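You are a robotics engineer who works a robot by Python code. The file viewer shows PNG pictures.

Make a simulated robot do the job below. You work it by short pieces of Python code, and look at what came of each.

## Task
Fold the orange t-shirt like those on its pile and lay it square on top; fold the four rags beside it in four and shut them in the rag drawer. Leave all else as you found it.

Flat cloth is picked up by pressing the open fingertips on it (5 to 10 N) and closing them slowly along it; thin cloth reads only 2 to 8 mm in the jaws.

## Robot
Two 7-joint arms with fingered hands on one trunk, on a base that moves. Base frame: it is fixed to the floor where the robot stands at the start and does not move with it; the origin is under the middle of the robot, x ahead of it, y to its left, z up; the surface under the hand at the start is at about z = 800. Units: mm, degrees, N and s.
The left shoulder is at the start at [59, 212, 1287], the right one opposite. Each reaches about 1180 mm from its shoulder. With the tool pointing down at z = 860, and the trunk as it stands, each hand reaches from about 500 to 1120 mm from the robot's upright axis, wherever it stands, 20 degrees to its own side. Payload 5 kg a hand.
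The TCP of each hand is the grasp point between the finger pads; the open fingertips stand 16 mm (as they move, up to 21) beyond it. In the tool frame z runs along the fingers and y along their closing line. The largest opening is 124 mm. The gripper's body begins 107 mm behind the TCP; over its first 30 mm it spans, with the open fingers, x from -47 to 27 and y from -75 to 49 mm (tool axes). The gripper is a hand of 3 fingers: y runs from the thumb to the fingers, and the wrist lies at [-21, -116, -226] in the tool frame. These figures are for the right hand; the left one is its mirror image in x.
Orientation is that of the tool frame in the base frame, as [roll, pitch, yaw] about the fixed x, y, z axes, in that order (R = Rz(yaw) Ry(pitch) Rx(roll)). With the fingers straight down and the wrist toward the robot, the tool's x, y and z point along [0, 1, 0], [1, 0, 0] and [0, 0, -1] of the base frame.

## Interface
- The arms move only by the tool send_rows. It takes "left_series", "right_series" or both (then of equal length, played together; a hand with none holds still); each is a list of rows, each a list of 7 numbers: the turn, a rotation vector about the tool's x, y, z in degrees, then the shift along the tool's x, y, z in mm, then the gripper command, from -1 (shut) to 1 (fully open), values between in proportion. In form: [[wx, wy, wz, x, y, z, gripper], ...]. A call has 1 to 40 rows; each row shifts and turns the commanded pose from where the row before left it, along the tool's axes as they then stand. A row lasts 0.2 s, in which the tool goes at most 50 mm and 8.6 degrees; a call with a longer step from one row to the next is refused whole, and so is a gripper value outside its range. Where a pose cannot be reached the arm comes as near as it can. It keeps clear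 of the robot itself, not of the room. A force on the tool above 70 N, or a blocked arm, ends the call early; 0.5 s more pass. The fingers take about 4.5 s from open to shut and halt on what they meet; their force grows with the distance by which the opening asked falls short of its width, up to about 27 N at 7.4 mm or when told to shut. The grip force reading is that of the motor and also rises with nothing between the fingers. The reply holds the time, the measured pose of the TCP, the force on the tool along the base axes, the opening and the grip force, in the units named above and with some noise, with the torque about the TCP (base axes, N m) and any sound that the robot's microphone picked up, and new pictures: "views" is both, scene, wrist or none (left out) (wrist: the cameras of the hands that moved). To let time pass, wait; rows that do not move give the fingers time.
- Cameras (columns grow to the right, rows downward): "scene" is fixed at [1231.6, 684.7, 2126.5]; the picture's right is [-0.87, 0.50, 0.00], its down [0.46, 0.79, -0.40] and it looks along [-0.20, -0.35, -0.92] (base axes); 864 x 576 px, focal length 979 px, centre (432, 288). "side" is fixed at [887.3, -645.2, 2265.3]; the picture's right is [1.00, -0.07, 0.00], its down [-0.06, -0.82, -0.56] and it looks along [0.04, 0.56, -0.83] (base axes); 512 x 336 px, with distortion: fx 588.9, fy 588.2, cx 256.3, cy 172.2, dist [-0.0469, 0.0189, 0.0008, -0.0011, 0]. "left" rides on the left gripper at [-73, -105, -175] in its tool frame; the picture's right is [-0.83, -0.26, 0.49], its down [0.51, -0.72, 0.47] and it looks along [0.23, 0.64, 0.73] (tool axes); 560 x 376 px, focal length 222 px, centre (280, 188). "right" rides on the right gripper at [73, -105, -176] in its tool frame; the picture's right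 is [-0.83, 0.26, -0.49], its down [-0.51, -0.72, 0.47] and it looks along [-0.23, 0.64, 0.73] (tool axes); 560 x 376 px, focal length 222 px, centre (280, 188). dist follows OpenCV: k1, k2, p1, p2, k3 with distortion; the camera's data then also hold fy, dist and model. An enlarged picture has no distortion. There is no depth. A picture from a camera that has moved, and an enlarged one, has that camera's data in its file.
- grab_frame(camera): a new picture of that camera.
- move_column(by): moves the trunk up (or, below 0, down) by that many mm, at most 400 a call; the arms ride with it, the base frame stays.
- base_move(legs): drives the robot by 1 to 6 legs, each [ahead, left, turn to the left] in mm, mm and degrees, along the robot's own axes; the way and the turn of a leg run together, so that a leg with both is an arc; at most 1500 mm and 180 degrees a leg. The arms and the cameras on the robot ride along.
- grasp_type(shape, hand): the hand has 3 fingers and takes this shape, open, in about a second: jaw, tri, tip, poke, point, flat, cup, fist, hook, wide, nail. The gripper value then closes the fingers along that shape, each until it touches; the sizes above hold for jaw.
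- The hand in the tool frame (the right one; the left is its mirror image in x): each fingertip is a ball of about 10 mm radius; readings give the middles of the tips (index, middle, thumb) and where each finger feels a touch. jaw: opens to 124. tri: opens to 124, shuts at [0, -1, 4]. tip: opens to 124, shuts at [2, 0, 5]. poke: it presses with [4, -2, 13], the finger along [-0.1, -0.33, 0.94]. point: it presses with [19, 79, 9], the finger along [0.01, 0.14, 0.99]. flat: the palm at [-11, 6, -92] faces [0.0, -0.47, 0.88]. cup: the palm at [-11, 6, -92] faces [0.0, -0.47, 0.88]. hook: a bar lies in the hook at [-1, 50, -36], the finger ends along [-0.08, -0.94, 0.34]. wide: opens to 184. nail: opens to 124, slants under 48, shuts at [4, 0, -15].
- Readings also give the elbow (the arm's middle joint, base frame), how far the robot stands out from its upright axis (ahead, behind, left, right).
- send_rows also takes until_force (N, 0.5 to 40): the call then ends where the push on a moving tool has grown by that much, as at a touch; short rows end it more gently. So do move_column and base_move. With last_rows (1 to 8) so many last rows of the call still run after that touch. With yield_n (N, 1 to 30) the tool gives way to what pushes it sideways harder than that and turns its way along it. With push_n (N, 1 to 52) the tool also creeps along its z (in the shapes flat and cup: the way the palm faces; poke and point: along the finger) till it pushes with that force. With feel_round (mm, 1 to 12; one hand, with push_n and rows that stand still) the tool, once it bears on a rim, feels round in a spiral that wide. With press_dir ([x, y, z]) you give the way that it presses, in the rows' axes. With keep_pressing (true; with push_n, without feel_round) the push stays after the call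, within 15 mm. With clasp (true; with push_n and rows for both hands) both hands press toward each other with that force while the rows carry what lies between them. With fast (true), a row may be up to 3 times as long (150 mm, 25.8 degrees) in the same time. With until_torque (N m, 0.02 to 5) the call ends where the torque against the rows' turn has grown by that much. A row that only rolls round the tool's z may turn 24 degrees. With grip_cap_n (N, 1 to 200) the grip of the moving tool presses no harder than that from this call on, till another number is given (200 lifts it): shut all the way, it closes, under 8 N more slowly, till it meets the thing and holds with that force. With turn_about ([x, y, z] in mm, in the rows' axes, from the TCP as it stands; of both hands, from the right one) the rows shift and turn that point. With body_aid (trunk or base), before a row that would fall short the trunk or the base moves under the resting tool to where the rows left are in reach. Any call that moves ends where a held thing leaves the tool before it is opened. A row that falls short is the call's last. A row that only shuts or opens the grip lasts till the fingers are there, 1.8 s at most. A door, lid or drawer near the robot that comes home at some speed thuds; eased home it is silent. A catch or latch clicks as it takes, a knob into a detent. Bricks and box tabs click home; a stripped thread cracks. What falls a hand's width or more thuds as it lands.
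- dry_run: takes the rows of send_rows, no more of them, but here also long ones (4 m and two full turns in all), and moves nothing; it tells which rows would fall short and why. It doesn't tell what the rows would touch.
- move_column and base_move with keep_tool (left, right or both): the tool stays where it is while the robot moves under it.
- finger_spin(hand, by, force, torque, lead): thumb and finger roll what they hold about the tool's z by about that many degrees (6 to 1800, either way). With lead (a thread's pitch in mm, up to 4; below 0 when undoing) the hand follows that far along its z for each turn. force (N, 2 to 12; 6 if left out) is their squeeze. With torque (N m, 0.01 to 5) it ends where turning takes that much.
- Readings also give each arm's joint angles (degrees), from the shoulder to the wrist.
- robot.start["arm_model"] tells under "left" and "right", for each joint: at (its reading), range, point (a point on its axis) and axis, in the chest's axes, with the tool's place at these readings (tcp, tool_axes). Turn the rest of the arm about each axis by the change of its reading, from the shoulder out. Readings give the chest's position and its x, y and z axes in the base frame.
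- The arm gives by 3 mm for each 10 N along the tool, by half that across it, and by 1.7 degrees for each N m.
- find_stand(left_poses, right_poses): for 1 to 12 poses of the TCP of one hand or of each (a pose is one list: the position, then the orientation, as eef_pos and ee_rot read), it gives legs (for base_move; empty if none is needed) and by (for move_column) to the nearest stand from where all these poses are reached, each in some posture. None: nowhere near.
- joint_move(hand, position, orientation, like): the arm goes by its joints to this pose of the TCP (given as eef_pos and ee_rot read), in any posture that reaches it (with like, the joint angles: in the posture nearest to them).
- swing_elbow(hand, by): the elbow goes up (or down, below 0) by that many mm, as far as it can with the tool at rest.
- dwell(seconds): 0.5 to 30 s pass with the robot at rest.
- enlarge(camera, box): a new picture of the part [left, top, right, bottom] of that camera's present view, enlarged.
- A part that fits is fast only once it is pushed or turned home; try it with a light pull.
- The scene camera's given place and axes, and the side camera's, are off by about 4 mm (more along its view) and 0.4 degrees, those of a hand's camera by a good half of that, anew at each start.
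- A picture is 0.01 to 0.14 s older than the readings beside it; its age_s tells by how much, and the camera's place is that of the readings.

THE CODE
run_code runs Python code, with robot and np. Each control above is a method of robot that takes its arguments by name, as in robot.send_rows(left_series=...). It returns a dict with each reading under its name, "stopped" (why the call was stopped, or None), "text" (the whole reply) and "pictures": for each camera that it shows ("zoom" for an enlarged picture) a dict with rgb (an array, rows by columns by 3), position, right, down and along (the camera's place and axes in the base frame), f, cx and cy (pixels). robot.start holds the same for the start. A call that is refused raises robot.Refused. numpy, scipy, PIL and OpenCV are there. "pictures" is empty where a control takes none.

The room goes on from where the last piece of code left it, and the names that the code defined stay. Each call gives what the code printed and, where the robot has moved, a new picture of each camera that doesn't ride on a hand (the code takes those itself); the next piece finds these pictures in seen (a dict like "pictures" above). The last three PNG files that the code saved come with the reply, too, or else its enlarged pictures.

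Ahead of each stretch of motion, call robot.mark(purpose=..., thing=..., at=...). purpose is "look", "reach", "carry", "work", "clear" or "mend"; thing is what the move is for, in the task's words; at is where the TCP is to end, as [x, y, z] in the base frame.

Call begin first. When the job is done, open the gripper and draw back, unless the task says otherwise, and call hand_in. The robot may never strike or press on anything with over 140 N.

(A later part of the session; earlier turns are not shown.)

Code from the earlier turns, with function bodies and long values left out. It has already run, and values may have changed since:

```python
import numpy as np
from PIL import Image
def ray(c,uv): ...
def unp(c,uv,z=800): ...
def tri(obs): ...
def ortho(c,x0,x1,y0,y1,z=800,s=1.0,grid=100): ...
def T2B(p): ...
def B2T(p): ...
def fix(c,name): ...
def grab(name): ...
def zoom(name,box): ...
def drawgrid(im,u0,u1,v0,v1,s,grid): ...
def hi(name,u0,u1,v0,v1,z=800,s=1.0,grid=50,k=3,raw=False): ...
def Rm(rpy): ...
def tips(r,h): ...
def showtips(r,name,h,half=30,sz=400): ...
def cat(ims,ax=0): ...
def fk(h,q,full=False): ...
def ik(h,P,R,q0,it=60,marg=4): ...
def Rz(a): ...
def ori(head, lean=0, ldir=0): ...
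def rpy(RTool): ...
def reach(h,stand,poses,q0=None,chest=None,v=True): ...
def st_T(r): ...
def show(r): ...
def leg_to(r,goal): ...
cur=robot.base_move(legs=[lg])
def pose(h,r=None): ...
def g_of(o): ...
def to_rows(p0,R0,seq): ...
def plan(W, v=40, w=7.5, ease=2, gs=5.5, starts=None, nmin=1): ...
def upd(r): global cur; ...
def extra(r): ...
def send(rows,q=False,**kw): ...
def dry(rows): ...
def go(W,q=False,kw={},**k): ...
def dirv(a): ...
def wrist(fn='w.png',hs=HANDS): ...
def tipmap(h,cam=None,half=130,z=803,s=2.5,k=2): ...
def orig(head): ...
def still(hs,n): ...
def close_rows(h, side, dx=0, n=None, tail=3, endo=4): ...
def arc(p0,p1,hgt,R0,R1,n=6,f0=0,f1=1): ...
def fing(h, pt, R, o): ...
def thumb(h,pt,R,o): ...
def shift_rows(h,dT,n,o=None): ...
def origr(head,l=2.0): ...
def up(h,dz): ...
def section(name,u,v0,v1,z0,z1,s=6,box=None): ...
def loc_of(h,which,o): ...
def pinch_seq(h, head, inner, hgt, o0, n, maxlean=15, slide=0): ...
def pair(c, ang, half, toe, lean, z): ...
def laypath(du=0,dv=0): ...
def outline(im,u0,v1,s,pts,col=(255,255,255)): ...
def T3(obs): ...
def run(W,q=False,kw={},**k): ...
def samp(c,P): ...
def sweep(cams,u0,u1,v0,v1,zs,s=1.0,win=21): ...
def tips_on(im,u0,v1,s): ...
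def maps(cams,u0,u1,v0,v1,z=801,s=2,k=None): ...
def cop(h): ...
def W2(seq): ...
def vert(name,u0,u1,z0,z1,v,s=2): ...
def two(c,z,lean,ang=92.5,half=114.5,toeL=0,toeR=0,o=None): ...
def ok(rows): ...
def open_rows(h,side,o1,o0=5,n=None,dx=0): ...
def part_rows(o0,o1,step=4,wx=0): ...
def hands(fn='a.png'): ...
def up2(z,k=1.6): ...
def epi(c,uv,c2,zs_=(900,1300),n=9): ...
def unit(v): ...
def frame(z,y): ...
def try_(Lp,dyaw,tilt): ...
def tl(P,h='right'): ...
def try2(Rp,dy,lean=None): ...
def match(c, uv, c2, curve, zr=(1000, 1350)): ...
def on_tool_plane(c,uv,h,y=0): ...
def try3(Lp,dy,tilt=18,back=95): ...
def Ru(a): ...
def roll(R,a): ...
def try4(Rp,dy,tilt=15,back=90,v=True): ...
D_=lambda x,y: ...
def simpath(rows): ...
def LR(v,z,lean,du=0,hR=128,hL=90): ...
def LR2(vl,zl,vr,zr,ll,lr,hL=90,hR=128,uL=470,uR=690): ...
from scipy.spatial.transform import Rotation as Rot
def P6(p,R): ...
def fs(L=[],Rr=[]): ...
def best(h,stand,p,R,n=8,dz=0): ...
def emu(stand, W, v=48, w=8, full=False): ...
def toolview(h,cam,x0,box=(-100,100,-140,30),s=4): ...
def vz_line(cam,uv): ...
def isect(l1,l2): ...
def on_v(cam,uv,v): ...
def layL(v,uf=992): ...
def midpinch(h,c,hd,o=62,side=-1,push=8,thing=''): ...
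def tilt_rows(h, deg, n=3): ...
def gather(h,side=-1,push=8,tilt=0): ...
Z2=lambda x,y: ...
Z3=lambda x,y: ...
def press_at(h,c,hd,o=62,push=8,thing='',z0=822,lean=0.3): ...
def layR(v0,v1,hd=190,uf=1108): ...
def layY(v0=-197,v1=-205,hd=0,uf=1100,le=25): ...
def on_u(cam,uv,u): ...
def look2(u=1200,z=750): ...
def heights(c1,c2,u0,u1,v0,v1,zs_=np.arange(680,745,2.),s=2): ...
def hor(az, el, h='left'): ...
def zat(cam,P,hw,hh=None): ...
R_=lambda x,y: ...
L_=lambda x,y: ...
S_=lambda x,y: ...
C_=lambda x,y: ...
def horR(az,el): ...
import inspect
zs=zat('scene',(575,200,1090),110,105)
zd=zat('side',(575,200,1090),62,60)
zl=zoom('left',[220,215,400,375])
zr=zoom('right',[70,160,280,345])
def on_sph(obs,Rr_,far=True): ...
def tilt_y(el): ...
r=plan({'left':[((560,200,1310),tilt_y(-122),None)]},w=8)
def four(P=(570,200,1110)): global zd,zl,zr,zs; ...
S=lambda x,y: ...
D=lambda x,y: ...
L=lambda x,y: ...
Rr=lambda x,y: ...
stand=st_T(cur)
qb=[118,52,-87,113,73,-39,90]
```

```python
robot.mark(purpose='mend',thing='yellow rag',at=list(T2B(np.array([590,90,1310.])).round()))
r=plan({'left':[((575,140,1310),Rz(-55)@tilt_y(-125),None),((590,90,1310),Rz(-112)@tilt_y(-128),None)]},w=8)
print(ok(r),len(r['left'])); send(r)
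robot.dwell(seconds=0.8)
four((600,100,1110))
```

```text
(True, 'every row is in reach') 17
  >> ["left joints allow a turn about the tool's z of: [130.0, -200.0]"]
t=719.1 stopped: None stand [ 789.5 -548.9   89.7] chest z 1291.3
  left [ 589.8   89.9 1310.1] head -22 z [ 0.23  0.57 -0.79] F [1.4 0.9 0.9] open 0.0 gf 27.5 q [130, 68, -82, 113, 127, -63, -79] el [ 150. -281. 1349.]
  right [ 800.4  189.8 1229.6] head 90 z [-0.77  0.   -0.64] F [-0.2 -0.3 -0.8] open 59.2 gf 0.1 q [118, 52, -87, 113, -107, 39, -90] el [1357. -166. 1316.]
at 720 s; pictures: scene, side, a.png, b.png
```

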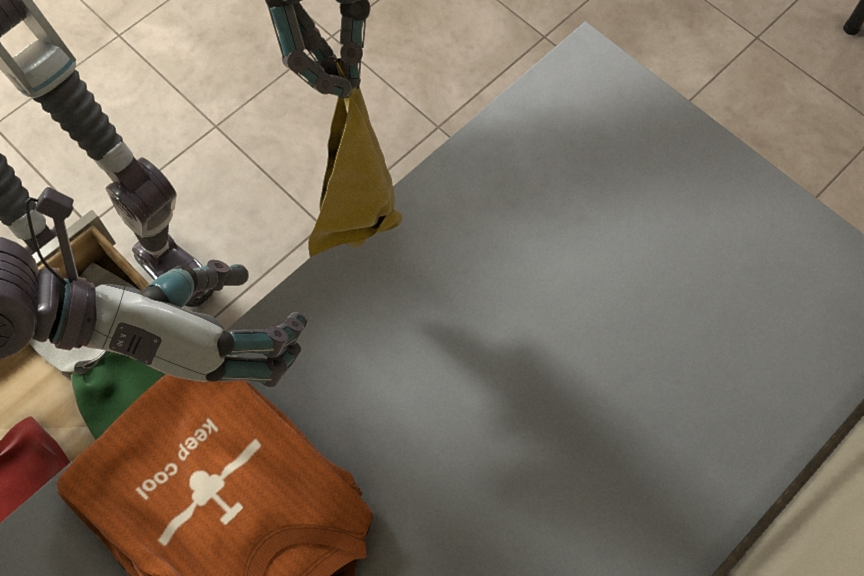

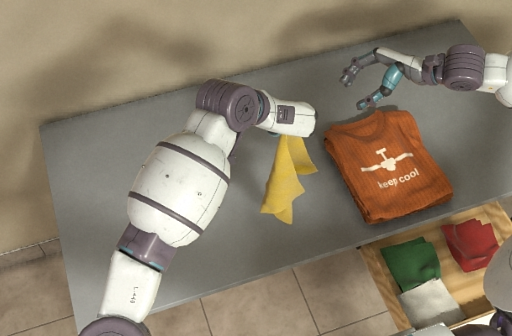

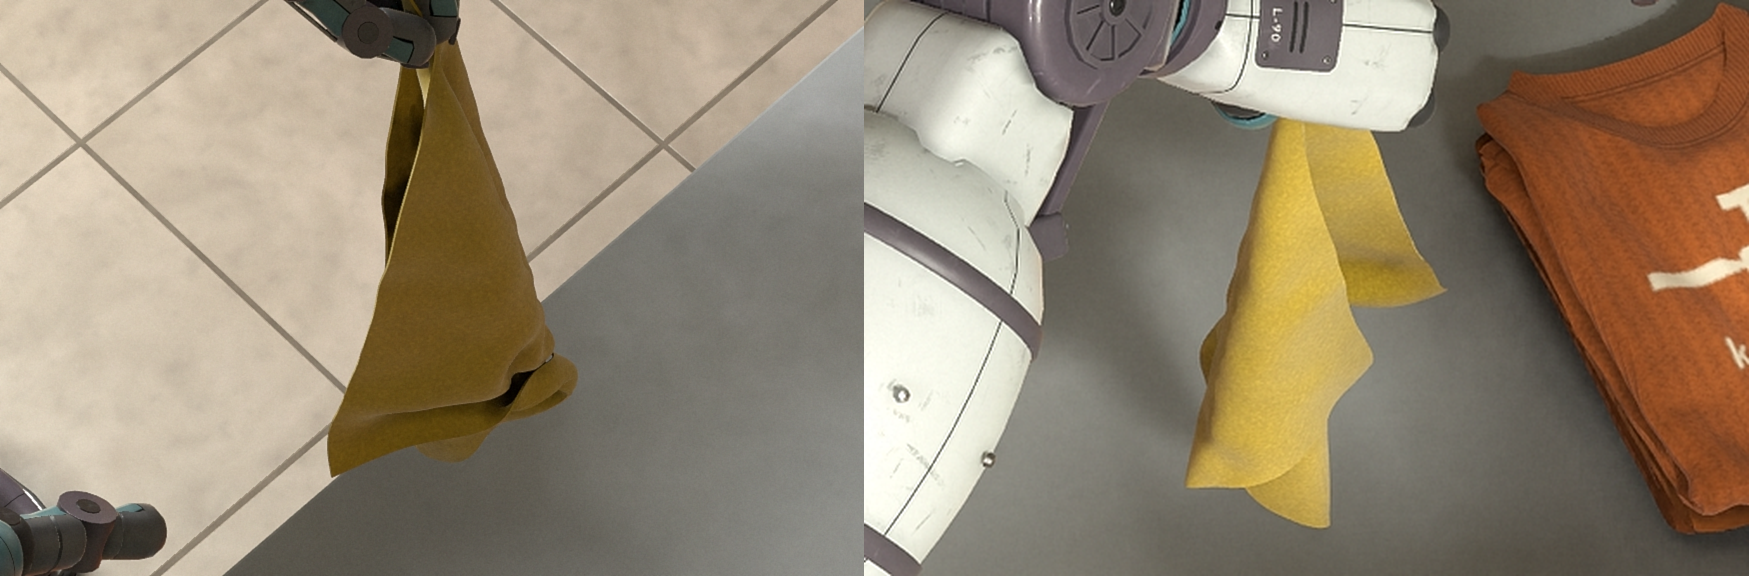

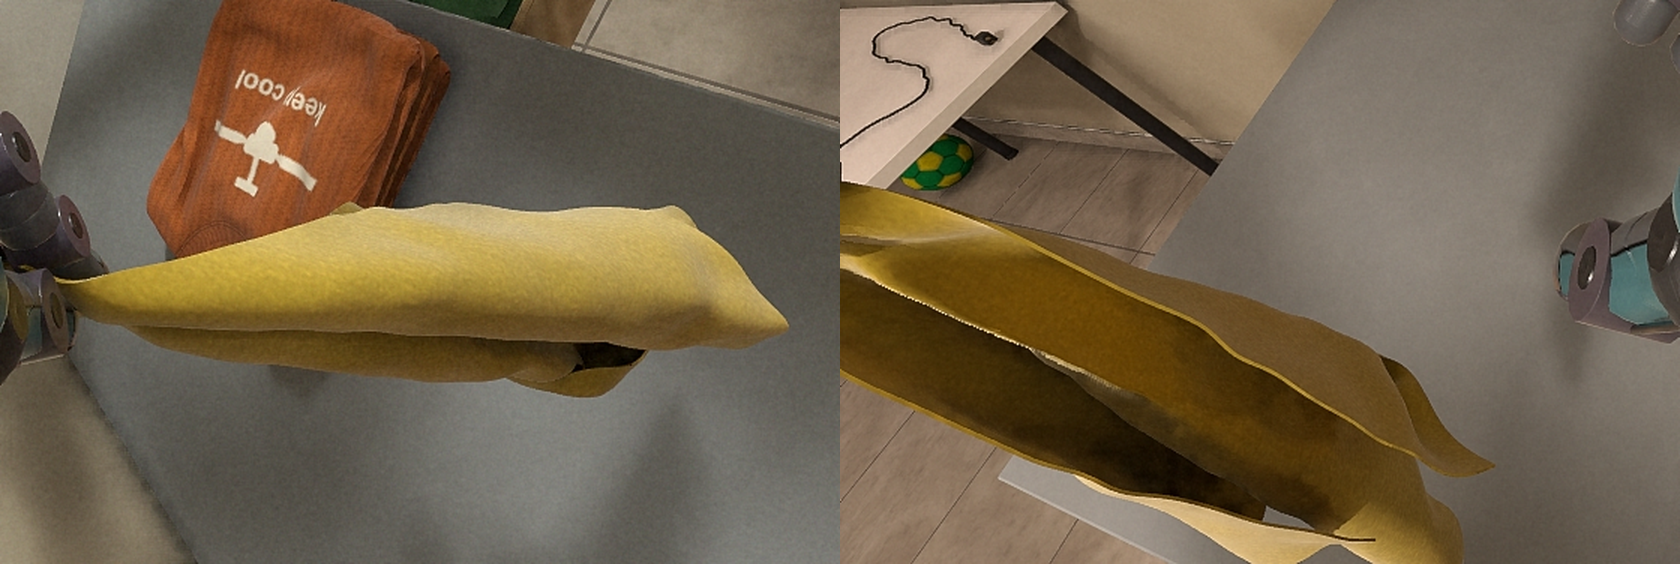

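```python
P0=pose('left')[0]
print('A',T3([S(331,475),D(1446,291),Rr(1495,466)]))
print('B',T3([D(1372,360),Rr(1375,540)]))
print('C',T3([S(455,461),D(1328,526)]))
z1=zoom('right',[40,250,250,376]); 
z2=zat('side',(620,90,1030),43,29)
cat([up2(z1,1.7),up2(z2,1.7)],1).save('b.png')
for c in (z1,z2,zs): print(B2T(c['position']).round())
```

```text
A (array([ 685.9,  111.7, 1051.7]), array([4.9, 1.6, 3.7]))
B (array([ 636.4,   78.2, 1050.3]), array([6.5, 6.5]))
C (array([602.7,  80.5, 901.2]), array([11.8, 11.8]))
[ 888.   85. 1399.]
[ 271. -622. 2265.]
[ 942.  577. 2126.]
at 723 s; pictures: b.png
```

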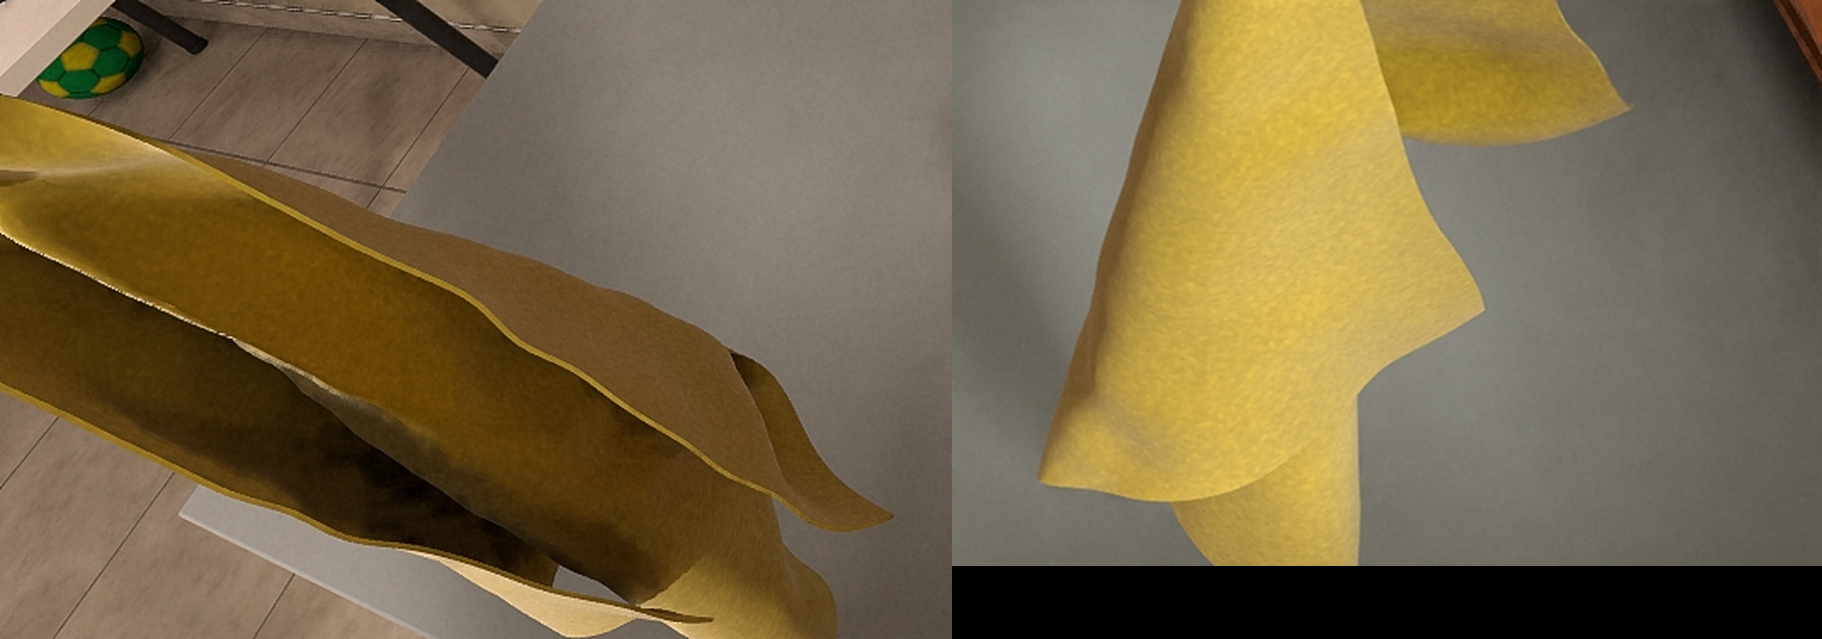

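```python
R1=lambda x,y:(z1,(x/1.7,y/1.7)); D2=lambda x,y:(z2,((x-952)/1.7,y/1.7))
print('B',T3([R1(712,619),D2(1485,310)]),'A',T3([R1(893,516),D2(1633,107)]))
def curve_hit(obs,pts,mk):
    best=None
    for a,b in zip(pts[:-1],pts[1:]):
        for t in np.linspace(0,1,21):
            p=(a[0]+(b[0]-a[0])*t,a[1]+(b[1]-a[1])*t); P,e=T3([obs,mk(*p)])
            if best is None or e.sum()<best[1]: best=(P,round(e.sum(),1),np.round(p))
    return best
edge=[(0,385),(150,458),(280,510),(350,540),(420,550),(520,582),(620,603),(712,619)]
for p in [(1470,272),(1430,220),(1405,145),(1380,70)]: print('top',curve_hit(D2(*p),edge,R1))
for p in [(1485,310),(1420,345),(1360,395),(1290,465)]:
    print('hem',[on_sph(D2(*p),r) for r in (262,272,282,292)])
print(np.linalg.norm(T3([R1(712,619),D2(1485,310)])[0]-P0))
# camera check with the left hand's own fingertips
print(tips('left'), tips('right'))
```

```text
B (array([ 635.1,   68.5, 1045. ]), array([0.1, 0.1])) A (array([ 691.4,  107.5, 1053.8]), array([0.6, 0.6]))
top (array([ 629. ,   66.9, 1068. ]), np.float64(0.2), array([652., 609.]))
top (array([ 615.1,   64.3, 1102.4]), np.float64(0.0), array([540., 586.]))
top (array([ 606.3,   64.3, 1139.3]), np.float64(0.2), array([425., 552.]))
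top (array([ 597.8,   63.9, 1175.1]), np.float64(0.2), array([294., 516.]))
hem [array([ 633.,   64., 1053.]), array([ 636.,   70., 1043.]), array([ 639.,   75., 1033.]), array([ 642.,   81., 1023.])]
hem [array([ 614.,   61., 1051.]), array([ 617.,   67., 1040.]), array([ 620.,   72., 1030.]), array([ 623.,   78., 1020.])]
hem [array([ 595.,   52., 1051.]), array([ 598.,   58., 1040.]), array([ 601.,   64., 1030.]), array([ 603.,   70., 1019.])]
hem [array([ 571.,   37., 1054.]), array([ 573.,   43., 1043.]), array([ 576.,   50., 1031.]), array([ 579.,   56., 1020.])]
269.78957288447594
Traceback (most recent call last):
  File "code260", line 16, in <module>
    print(tips('left'), tips('right'))
          ~~~~^^^^^^^^
TypeError: tips() missing 1 required positional argument: 'h'
at 723 s; pictures: none, as the robot has not moved
```

```python
Rg=horR(178,-33); G=np.array([616,63,1057.]); zt=Rg[:,2]
W={'right':[((780,95,1180),horR(180,-37),42),(G-62*zt,Rg,32)]}
print(emu(st_T(cur),{'right':W['right']+[(G,Rg,32),((700,130,1080),horR(180,-60),0),((735,265,1110),ori(90),0),((735,150,1000),ori(90),0),((735,70,930),ori(90),0),((735,230,830),origr(90,-28),0)]},full=True))
reach('right',st_T(cur),[(G-62*zt,Rg),(G,Rg)],q0=cur['right_joint angles'])
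```

```text
(24, 'every row is in reach')
right [ 668.   61. 1091.] err 0 0 [  98.   43.  -87.  129. -154.   47.  -51.] elbow [1302. -131. 1193.]
right [ 616.   63. 1057.] err 0 0 [  94.   36.  -87.  125. -160.   50.  -49.] elbow [1253. -106. 1157.]
at 723 s; pictures: scene, side
```

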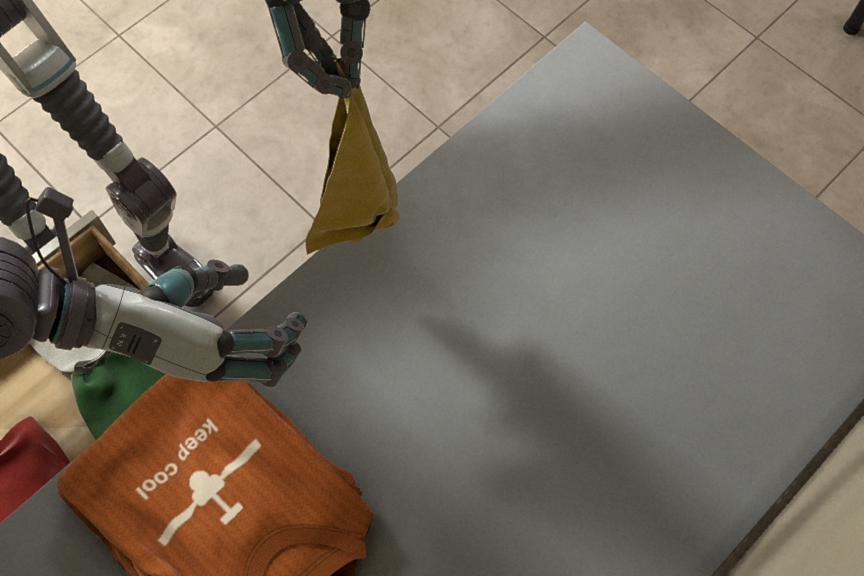

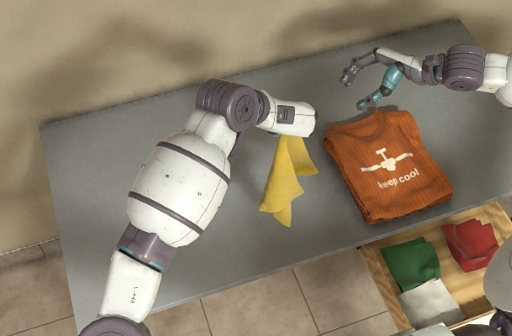

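```python
Rg=horR(182,-35); zt=Rg[:,2]
robot.mark(purpose='reach',thing='yellow rag',at=list(T2B(G).round()))
r=plan({'right':[((765,85,1170),horR(182,-38),42),(G-66*zt,Rg,32)]},v=32)
print(ok(r)); send(r)
z1=zoom('right',[110,170,330,330]); z2=zat('side',(640,80,1060),43,29); z3=zat('scene',(640,80,1060),72,48)
cat([up2(z1,1.7),up2(z2,1.7)],1).save('b.png'); Image.fromarray(z3['rgb']).save('a.png')
```

```text
(True, 'every row is in reach')
  >> ["right joints allow a turn about the tool's z of: [360.0, -160.0]"]
t=725.5 stopped: None stand [ 789.5 -548.9   89.6] chest z 1291.5
  left [ 589.3   90.  1310.3] head -22 z [ 0.23  0.57 -0.79] F [1.4 0.7 0.9] open 0.0 gf 26.4 q [130, 68, -82, 113, 127, -63, -79] el [ 150. -281. 1349.]
  right [ 670.5   64.7 1094.6] head 92 z [-0.82 -0.03 -0.58] F [-0.1 -0.4 -0.6] open 31.9 gf 0.1 q [100, 43, -86, 128, -146, 44, -59] el [1307. -126. 1199.]
at 726 s; pictures: scene, side, b.png, a.png
```

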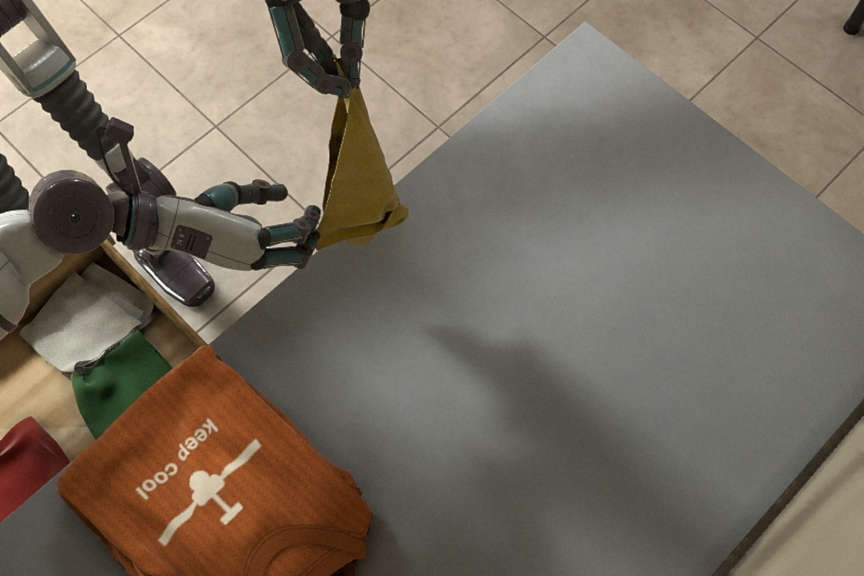

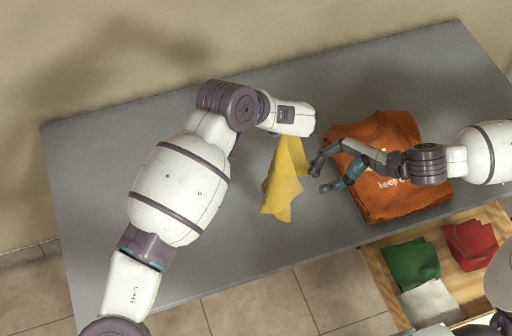

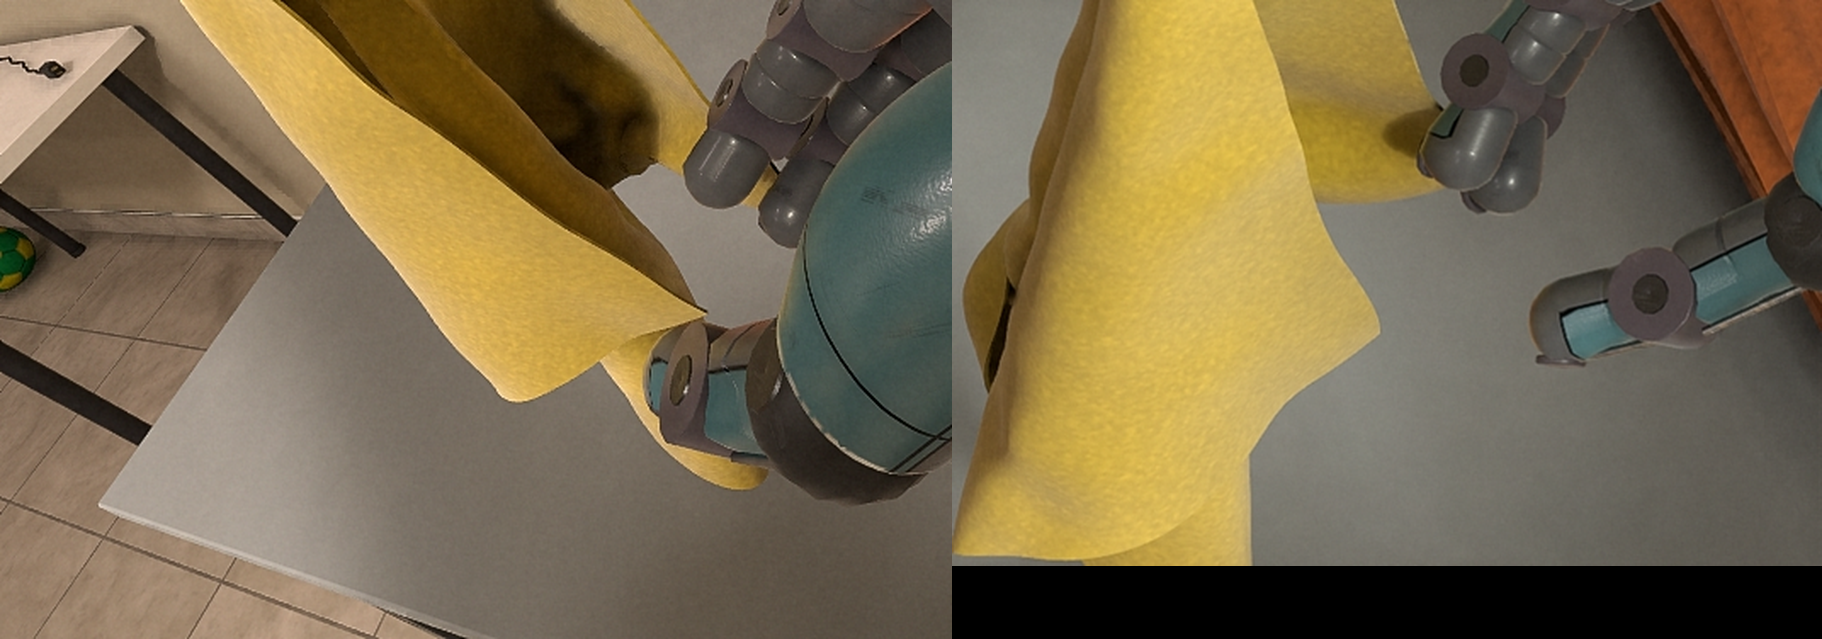

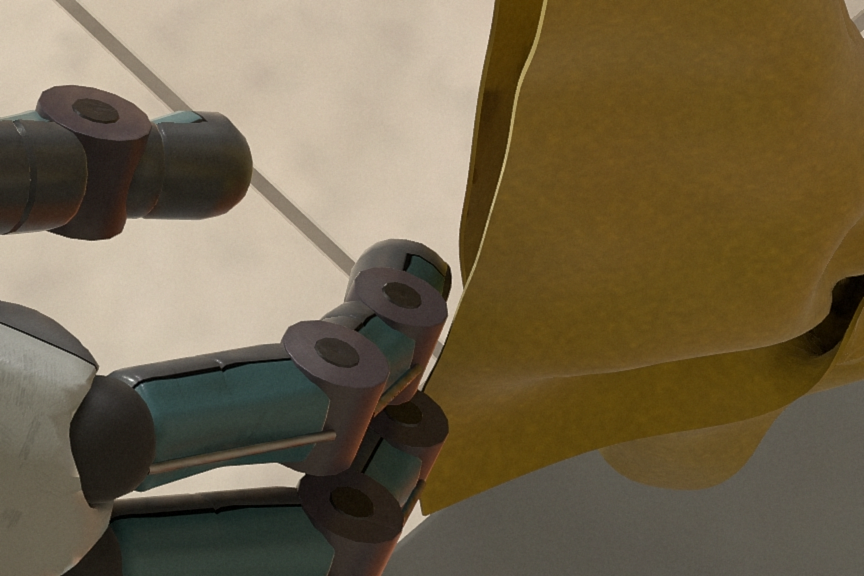

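```python
robot.mark(purpose='mend',thing='yellow rag',at=list(T2B(np.array([586,84,1310.])).round()))
r=plan({'left':[((586,84,1310),Rz(-80)@tilt_y(-128),None)]},w=6)
print(ok(r)); send(r)
robot.dwell(seconds=1.2)
z1=zoom('right',[110,150,330,310]); z2=zat('side',(640,90,1060),43,29); z3=zat('scene',(640,90,1060),72,48)
cat([up2(z1,1.7),up2(z2,1.7)],1).save('b.png'); Image.fromarray(z3['rgb']).save('a.png')
```

```text
(True, 'every row is in reach')
  >> ["left joints allow a turn about the tool's z of: [170.0, -160.0]"]
t=727.7 stopped: None stand [ 789.5 -549.    89.7] chest z 1292.5
  left [ 586.6   83.1 1310. ] head 10 z [-0.1   0.61 -0.79] F [0.8 0.3 0.4] open 0.0 gf 27.4 q [136, 69, -86, 125, 95, -58, -31] el [ 145. -298. 1367.]
  right [ 670.8   64.2 1094.8] head 92 z [-0.82 -0.03 -0.58] F [-0.4 -0.5 -0.7] open 31.9 gf 0.1 q [99, 43, -86, 128, -147, 44, -59] el [1307. -127. 1199.]
at 729 s; pictures: scene, side, b.png, a.png
```

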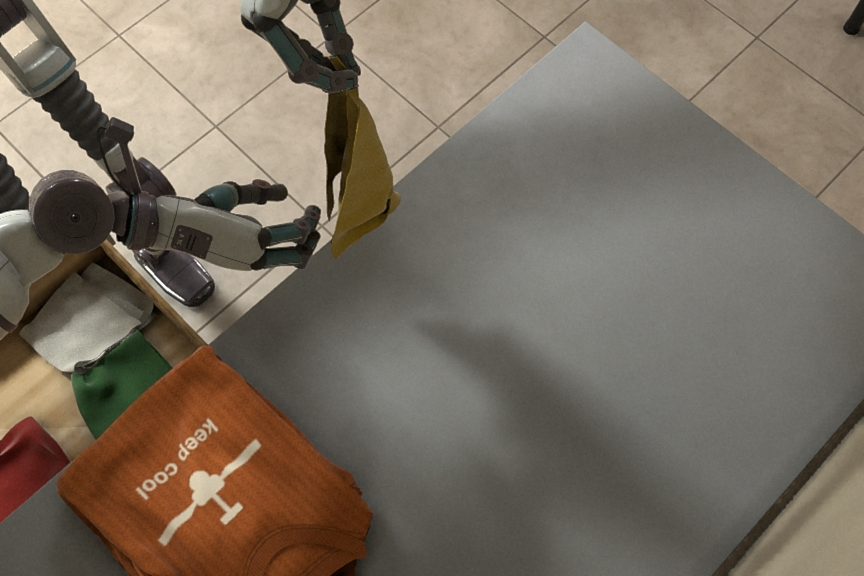

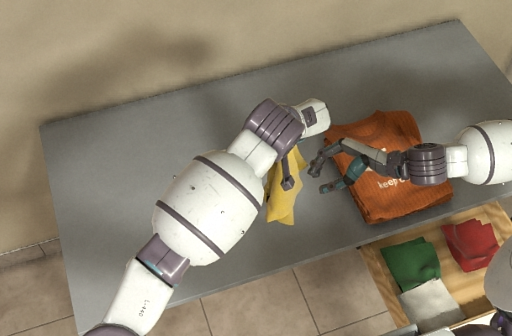

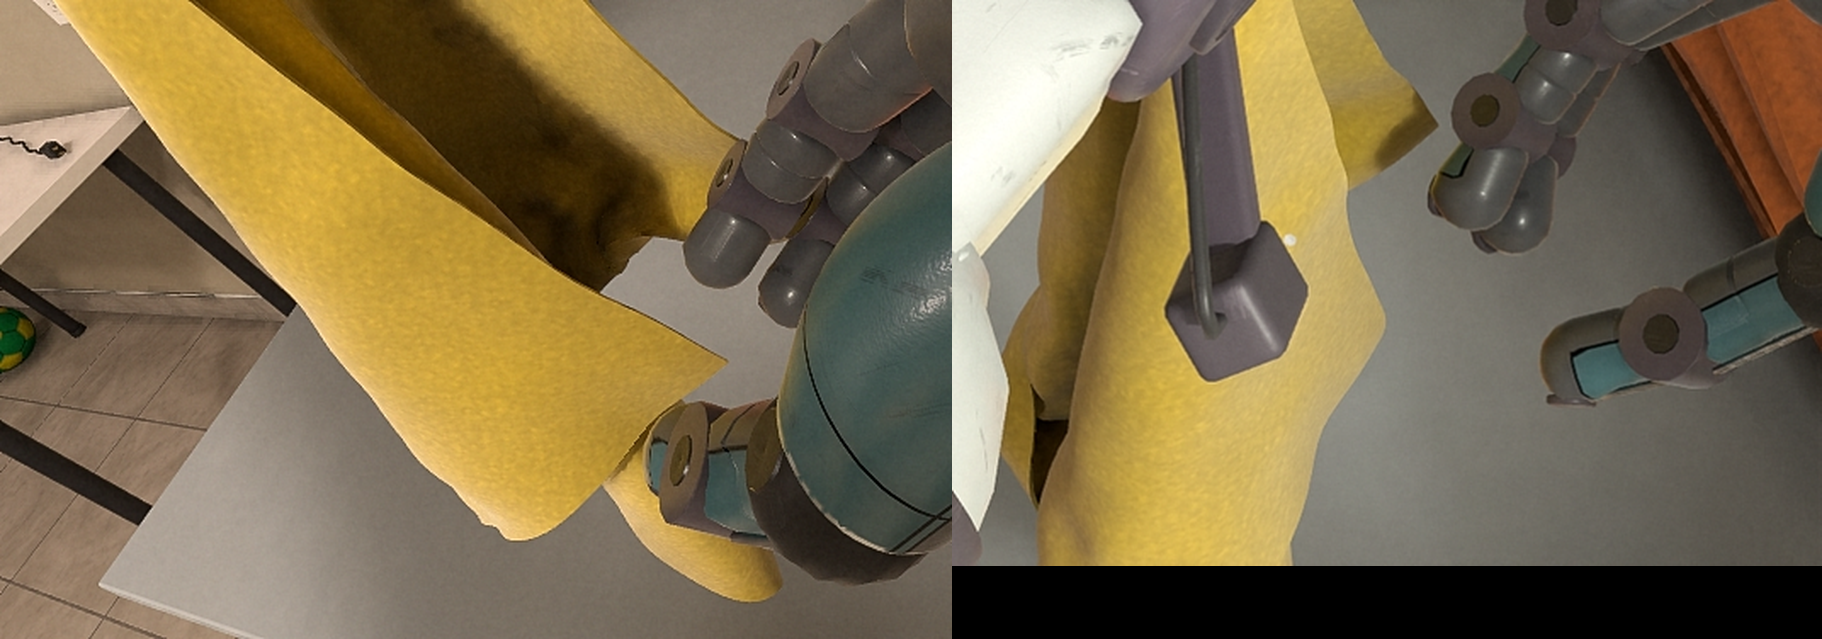

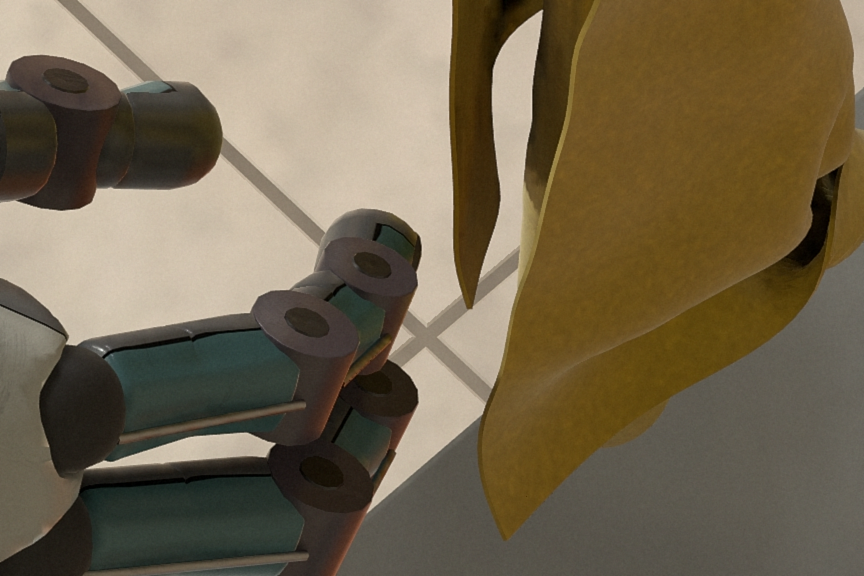

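```python
S3=lambda x,y:(z3,(x,y))
print('B',T3([R1(728,360),D2(1385,325),S3(470,308)]))
print('A',T3([D2(1438,126),S3(506,540)]))
print('thumb',T3([D2(1578,360),S3(172,136)]),'index',T3([D2(1472,198),S3(368,262),R1(722,250)]))
p,R=pose('right'); print([ (p+R@np.array(t)).round(1) for t in ([8,26,5],[-16,26,5],[0,-27,4])])
top=[(200,0),(330,110),(430,185),(520,245),(600,290),(728,360)]
for q in [(458,250),(455,180),(451,100),(453,20)]: print('top',curve_hit(S3(*q),top,R1))
hem=[(728,360),(680,400),(610,480),(560,520),(515,540)]
for q in [(1360,365),(1328,420),(1300,520)]: print('hem',curve_hit(D2(*q),hem,R1))
Aedge=[(1438,126),(1385,60),(1355,0)]
for q in [(483,450),(500,370),(520,310)]: print('Aedge',curve_hit(S3(*q),Aedge,D2))
```

```text
B (array([ 638.2,   90.3, 1043.8]), array([2.6, 2.5, 4.6]))
A (array([ 670.2,  137.8, 1055.3]), array([3.2, 3.2]))
thumb (array([ 664.9,   39.4, 1090.9]), array([2.6, 2.6])) index (array([ 658.5,   91.1, 1093.9]), array([2.3, 3.4, 2.2]))
[array([ 661.1,   89.8, 1098.4]), array([ 674.9,   90.3, 1078.8]), array([ 668.6,   37.1, 1092.5])]
top (array([ 631.5,   87. , 1061.2]), np.float64(0.8), array([677., 332.]))
top (array([ 626.1,   83.4, 1080.7]), np.float64(0.6), array([626., 304.]))
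top (array([ 620.7,   79.2, 1100.6]), np.float64(0.2), array([572., 274.]))
top (array([ 614.5,   75.9, 1120.3]), np.float64(0.4), array([511., 239.]))
hem (array([ 631.8,   84.3, 1038.6]), np.float64(0.0), array([704., 380.]))
hem (array([ 619.7,   75.1, 1033. ]), np.float64(0.4), array([670., 412.]))
hem (array([ 603.4,   52.1, 1028.6]), np.float64(0.2), array([608., 482.]))
Aedge (array([ 663.1,  131.1, 1078.5]), np.float64(0.2), array([1417.,  100.]))
Aedge (array([ 654.3,  129.1, 1098.2]), np.float64(0.4), array([1393.,   70.]))
Aedge (array([ 647.6,  130.4, 1116.5]), np.float64(0.2), array([1370.,   30.]))
at 729 s; pictures: none, as the robot has not moved
```

```python
Rg=horR(177,-35); G=np.array([625,73,1058.])
robot.mark(purpose='reach',thing='yellow rag',at=list(T2B(G).round()))
r=plan({'right':[((650,72,1077),Rg,28),(G,Rg,26)]},v=16)
print(ok(r)); send(r)
z1=zoom('right',[170,160,340,290]); z2=zat('side',(630,80,1060),43,29); z3=zat('scene',(630,80,1060),72,48)
cat([up2(z1,1.7),up2(z2,1.7)],1).save('b.png'); Image.fromarray(z3['rgb']).save('a.png')
```

```text
(True, 'every row is in reach')
  >> ["right joints allow a turn about the tool's z of: [360.0, -160.0]"]
t=731.0 stopped: None stand [ 789.5 -548.9   89.7] chest z 1291.0
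  left [ 586.4   83.6 1310.2] head 10 z [-0.1   0.61 -0.79] F [0.8 0.8 0.6] open 0.0 gf 26.9 q [138, 69, -87, 125, 96, -57, -31] el [ 146. -299. 1370.]
  right [ 624.3   74.5 1058.6] head 87 z [-0.82  0.05 -0.57] F [-0.4 -0.3 -0.7] open 26.4 gf 0.1 q [94, 36, -85, 125, -158, 52, -52] el [1255. -101. 1151.]
at 731 s; pictures: scene, side, b.png, a.png
```

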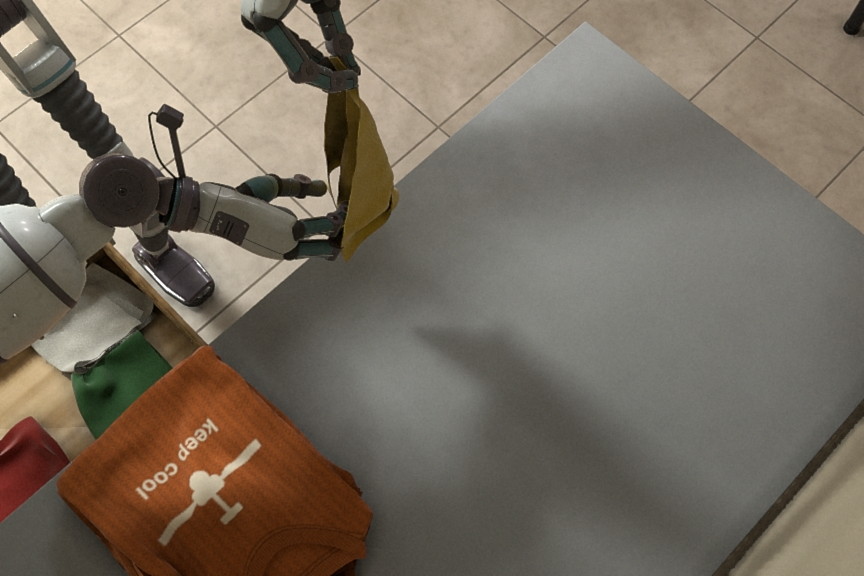

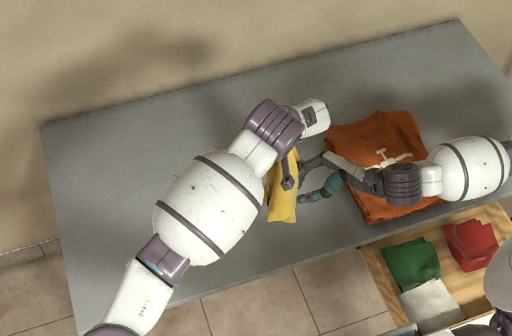

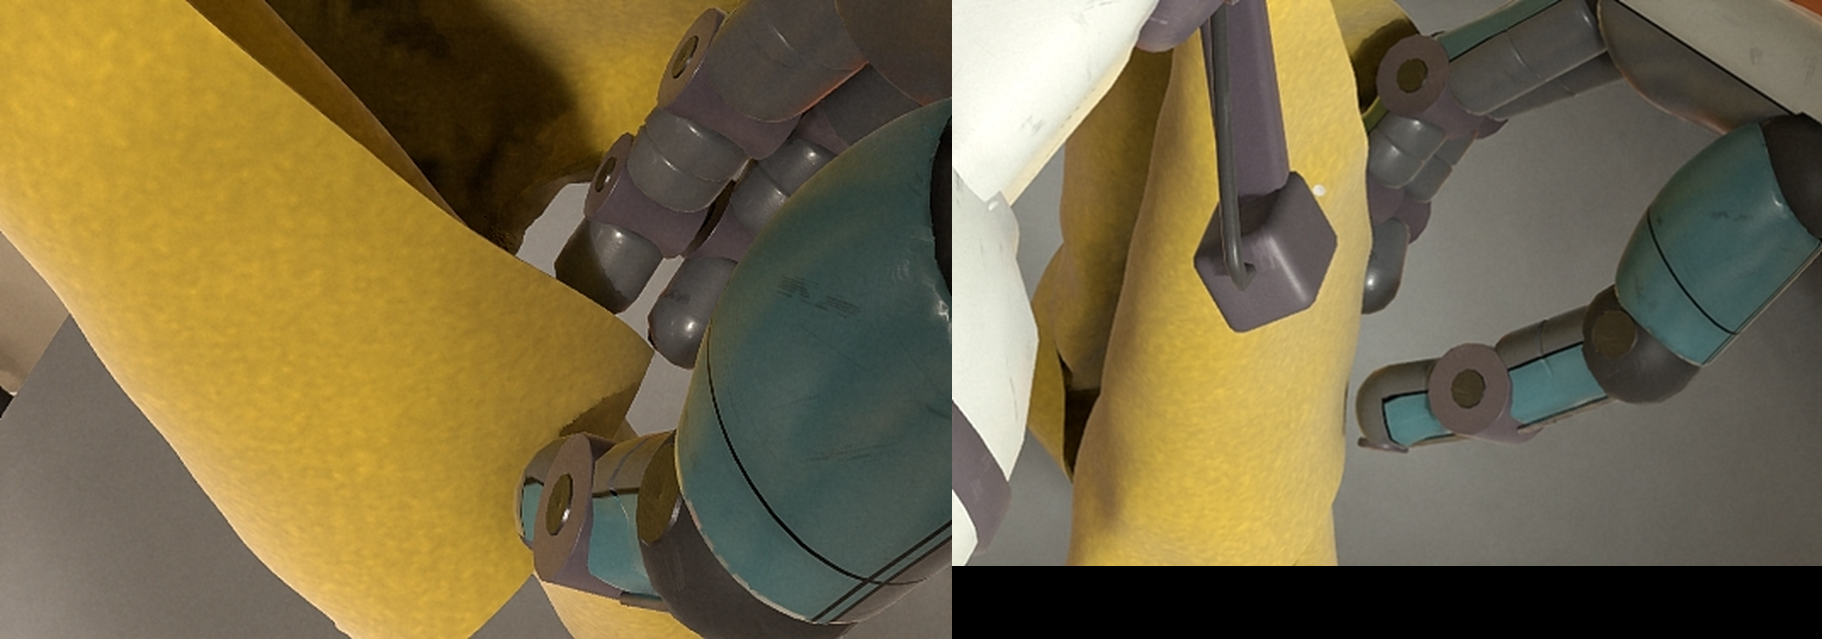

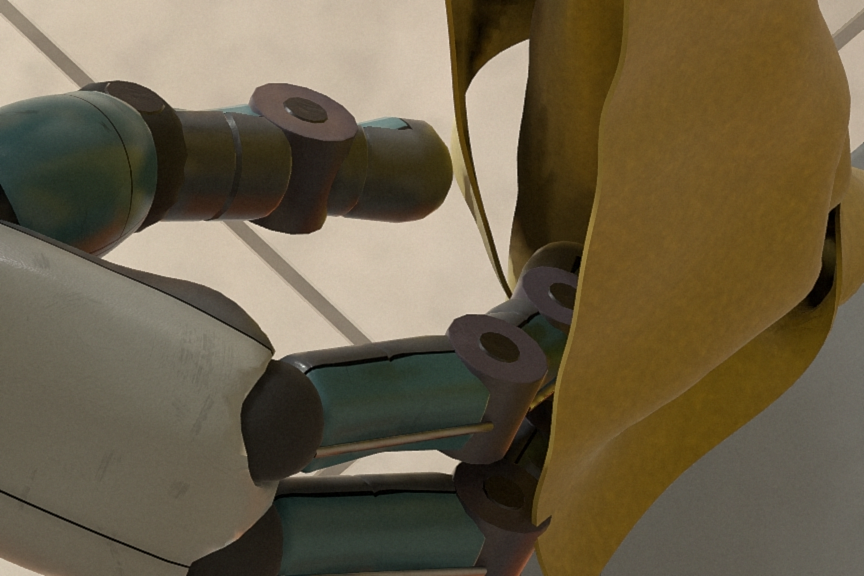

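```python
p,R=pose('right'); off=np.array([3,-2,3.])
toT=lambda P:(R.T@(P+off-p)).round(1)
B_,e=T3([R1(655,350),D2(1362,315)]); print('B',B_,e,toT(B_))
B_,e=T3([R1(655,350),S3(514,302)]); print('B',B_,e,toT(B_))
top=[(160,0),(300,105),(400,180),(480,240),(560,282),(625,320),(655,350)]
for q in [(497,262),(480,210),(466,150),(463,100),(455,50)]:
    h=curve_hit(S3(*q),top,R1); print('top',h,toT(h[0]))
hem=[(655,350),(620,430),(530,578),(470,639)]
for q in [(1352,360),(1346,420),(1340,490)]:
    h=curve_hit(D2(*q),hem,R1); print('hem',h,toT(h[0]))
print('thumb',toT(T3([D2(1392,400),S3(402,170)])[0]))
print(cur['right_fingertips'])
```

```text
B [ 624.8   86.9 1042.5] [1.9 1.9] [-12.4  10.6   5.1]
B [ 620.4   88.3 1044.1] [4.5 4.5] [-8.6 11.7  7.8]
top (array([ 618.3,   87.1, 1065.4]), np.float64(0.0), array([583., 295.])) [10.1 10.4 -2.7]
top (array([ 616.8,   82.4, 1079.5]), np.float64(0.2), array([540., 272.])) [22.3  5.7 -9.7]
top (array([ 614.2,   77.6, 1094.8]), np.float64(0.2), array([484., 242.])) [ 36.2   0.7 -16.6]
top (array([ 611.3,   75.6, 1109. ]), np.float64(0.4), array([428., 201.])) [ 49.5  -1.4 -22.4]
top (array([ 609.3,   73.1, 1123.1]), np.float64(0.4), array([370., 158.])) [ 62.1  -4.  -29. ]
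hem (array([ 618.4,   75.8, 1037.7]), np.float64(0.0), array([625., 418.])) [-13.1  -0.9  12.6]
hem (array([ 611.1,   61.1, 1035.1]), np.float64(0.0), array([584., 489.])) [-11.5 -16.   19.4]
hem (array([ 602.7,   43.3, 1033.4]), np.float64(0.4), array([530., 578.])) [ -8.6 -34.2  26.4]
thumb [  2.6 -24.6   2.5]
[[8.9, 22.0, 5.4], [-16.6, 22.4, 5.5], [0.2, -24.1, 3.5]]
at 731 s; pictures: none, as the robot has not moved
```

```python
r=plan({'left':[((592,72,1309),Rz(-93)@tilt_y(-128),None)]},v=6,w=4)
print(ok(r)); send(r)
robot.dwell(seconds=0.5)
z1=zoom('right',[170,160,340,290]); z2=zat('side',(630,80,1060),43,29); z3=zat('scene',(630,80,1060),72,48)
cat([up2(z1,1.7),up2(z2,1.7)],1).save('b.png'); Image.fromarray(z3['rgb']).save('a.png')
```

```text
(True, 'every row is in reach')
  >> ["left joints allow a turn about the tool's z of: [160.0, -90.0]"]
t=733.1 stopped: None stand [ 789.5 -549.    89.7] chest z 1291.1
  left [ 591.3   72.1 1308.4] head -3 z [ 0.03  0.62 -0.79] F [1.  0.8 0.9] open 0.0 gf 27.2 q [134, 70, -84, 123, 108, -56, -50] el [ 141. -305. 1357.]
  right [ 624.2   74.2 1058.3] head 87 z [-0.82  0.05 -0.57] F [-0.4 -0.3 -0.7] open 26.4 gf 0.0 q [94, 36, -85, 125, -158, 52, -52] el [1255. -102. 1151.]
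at 734 s; pictures: scene, side, b.png, a.png
```

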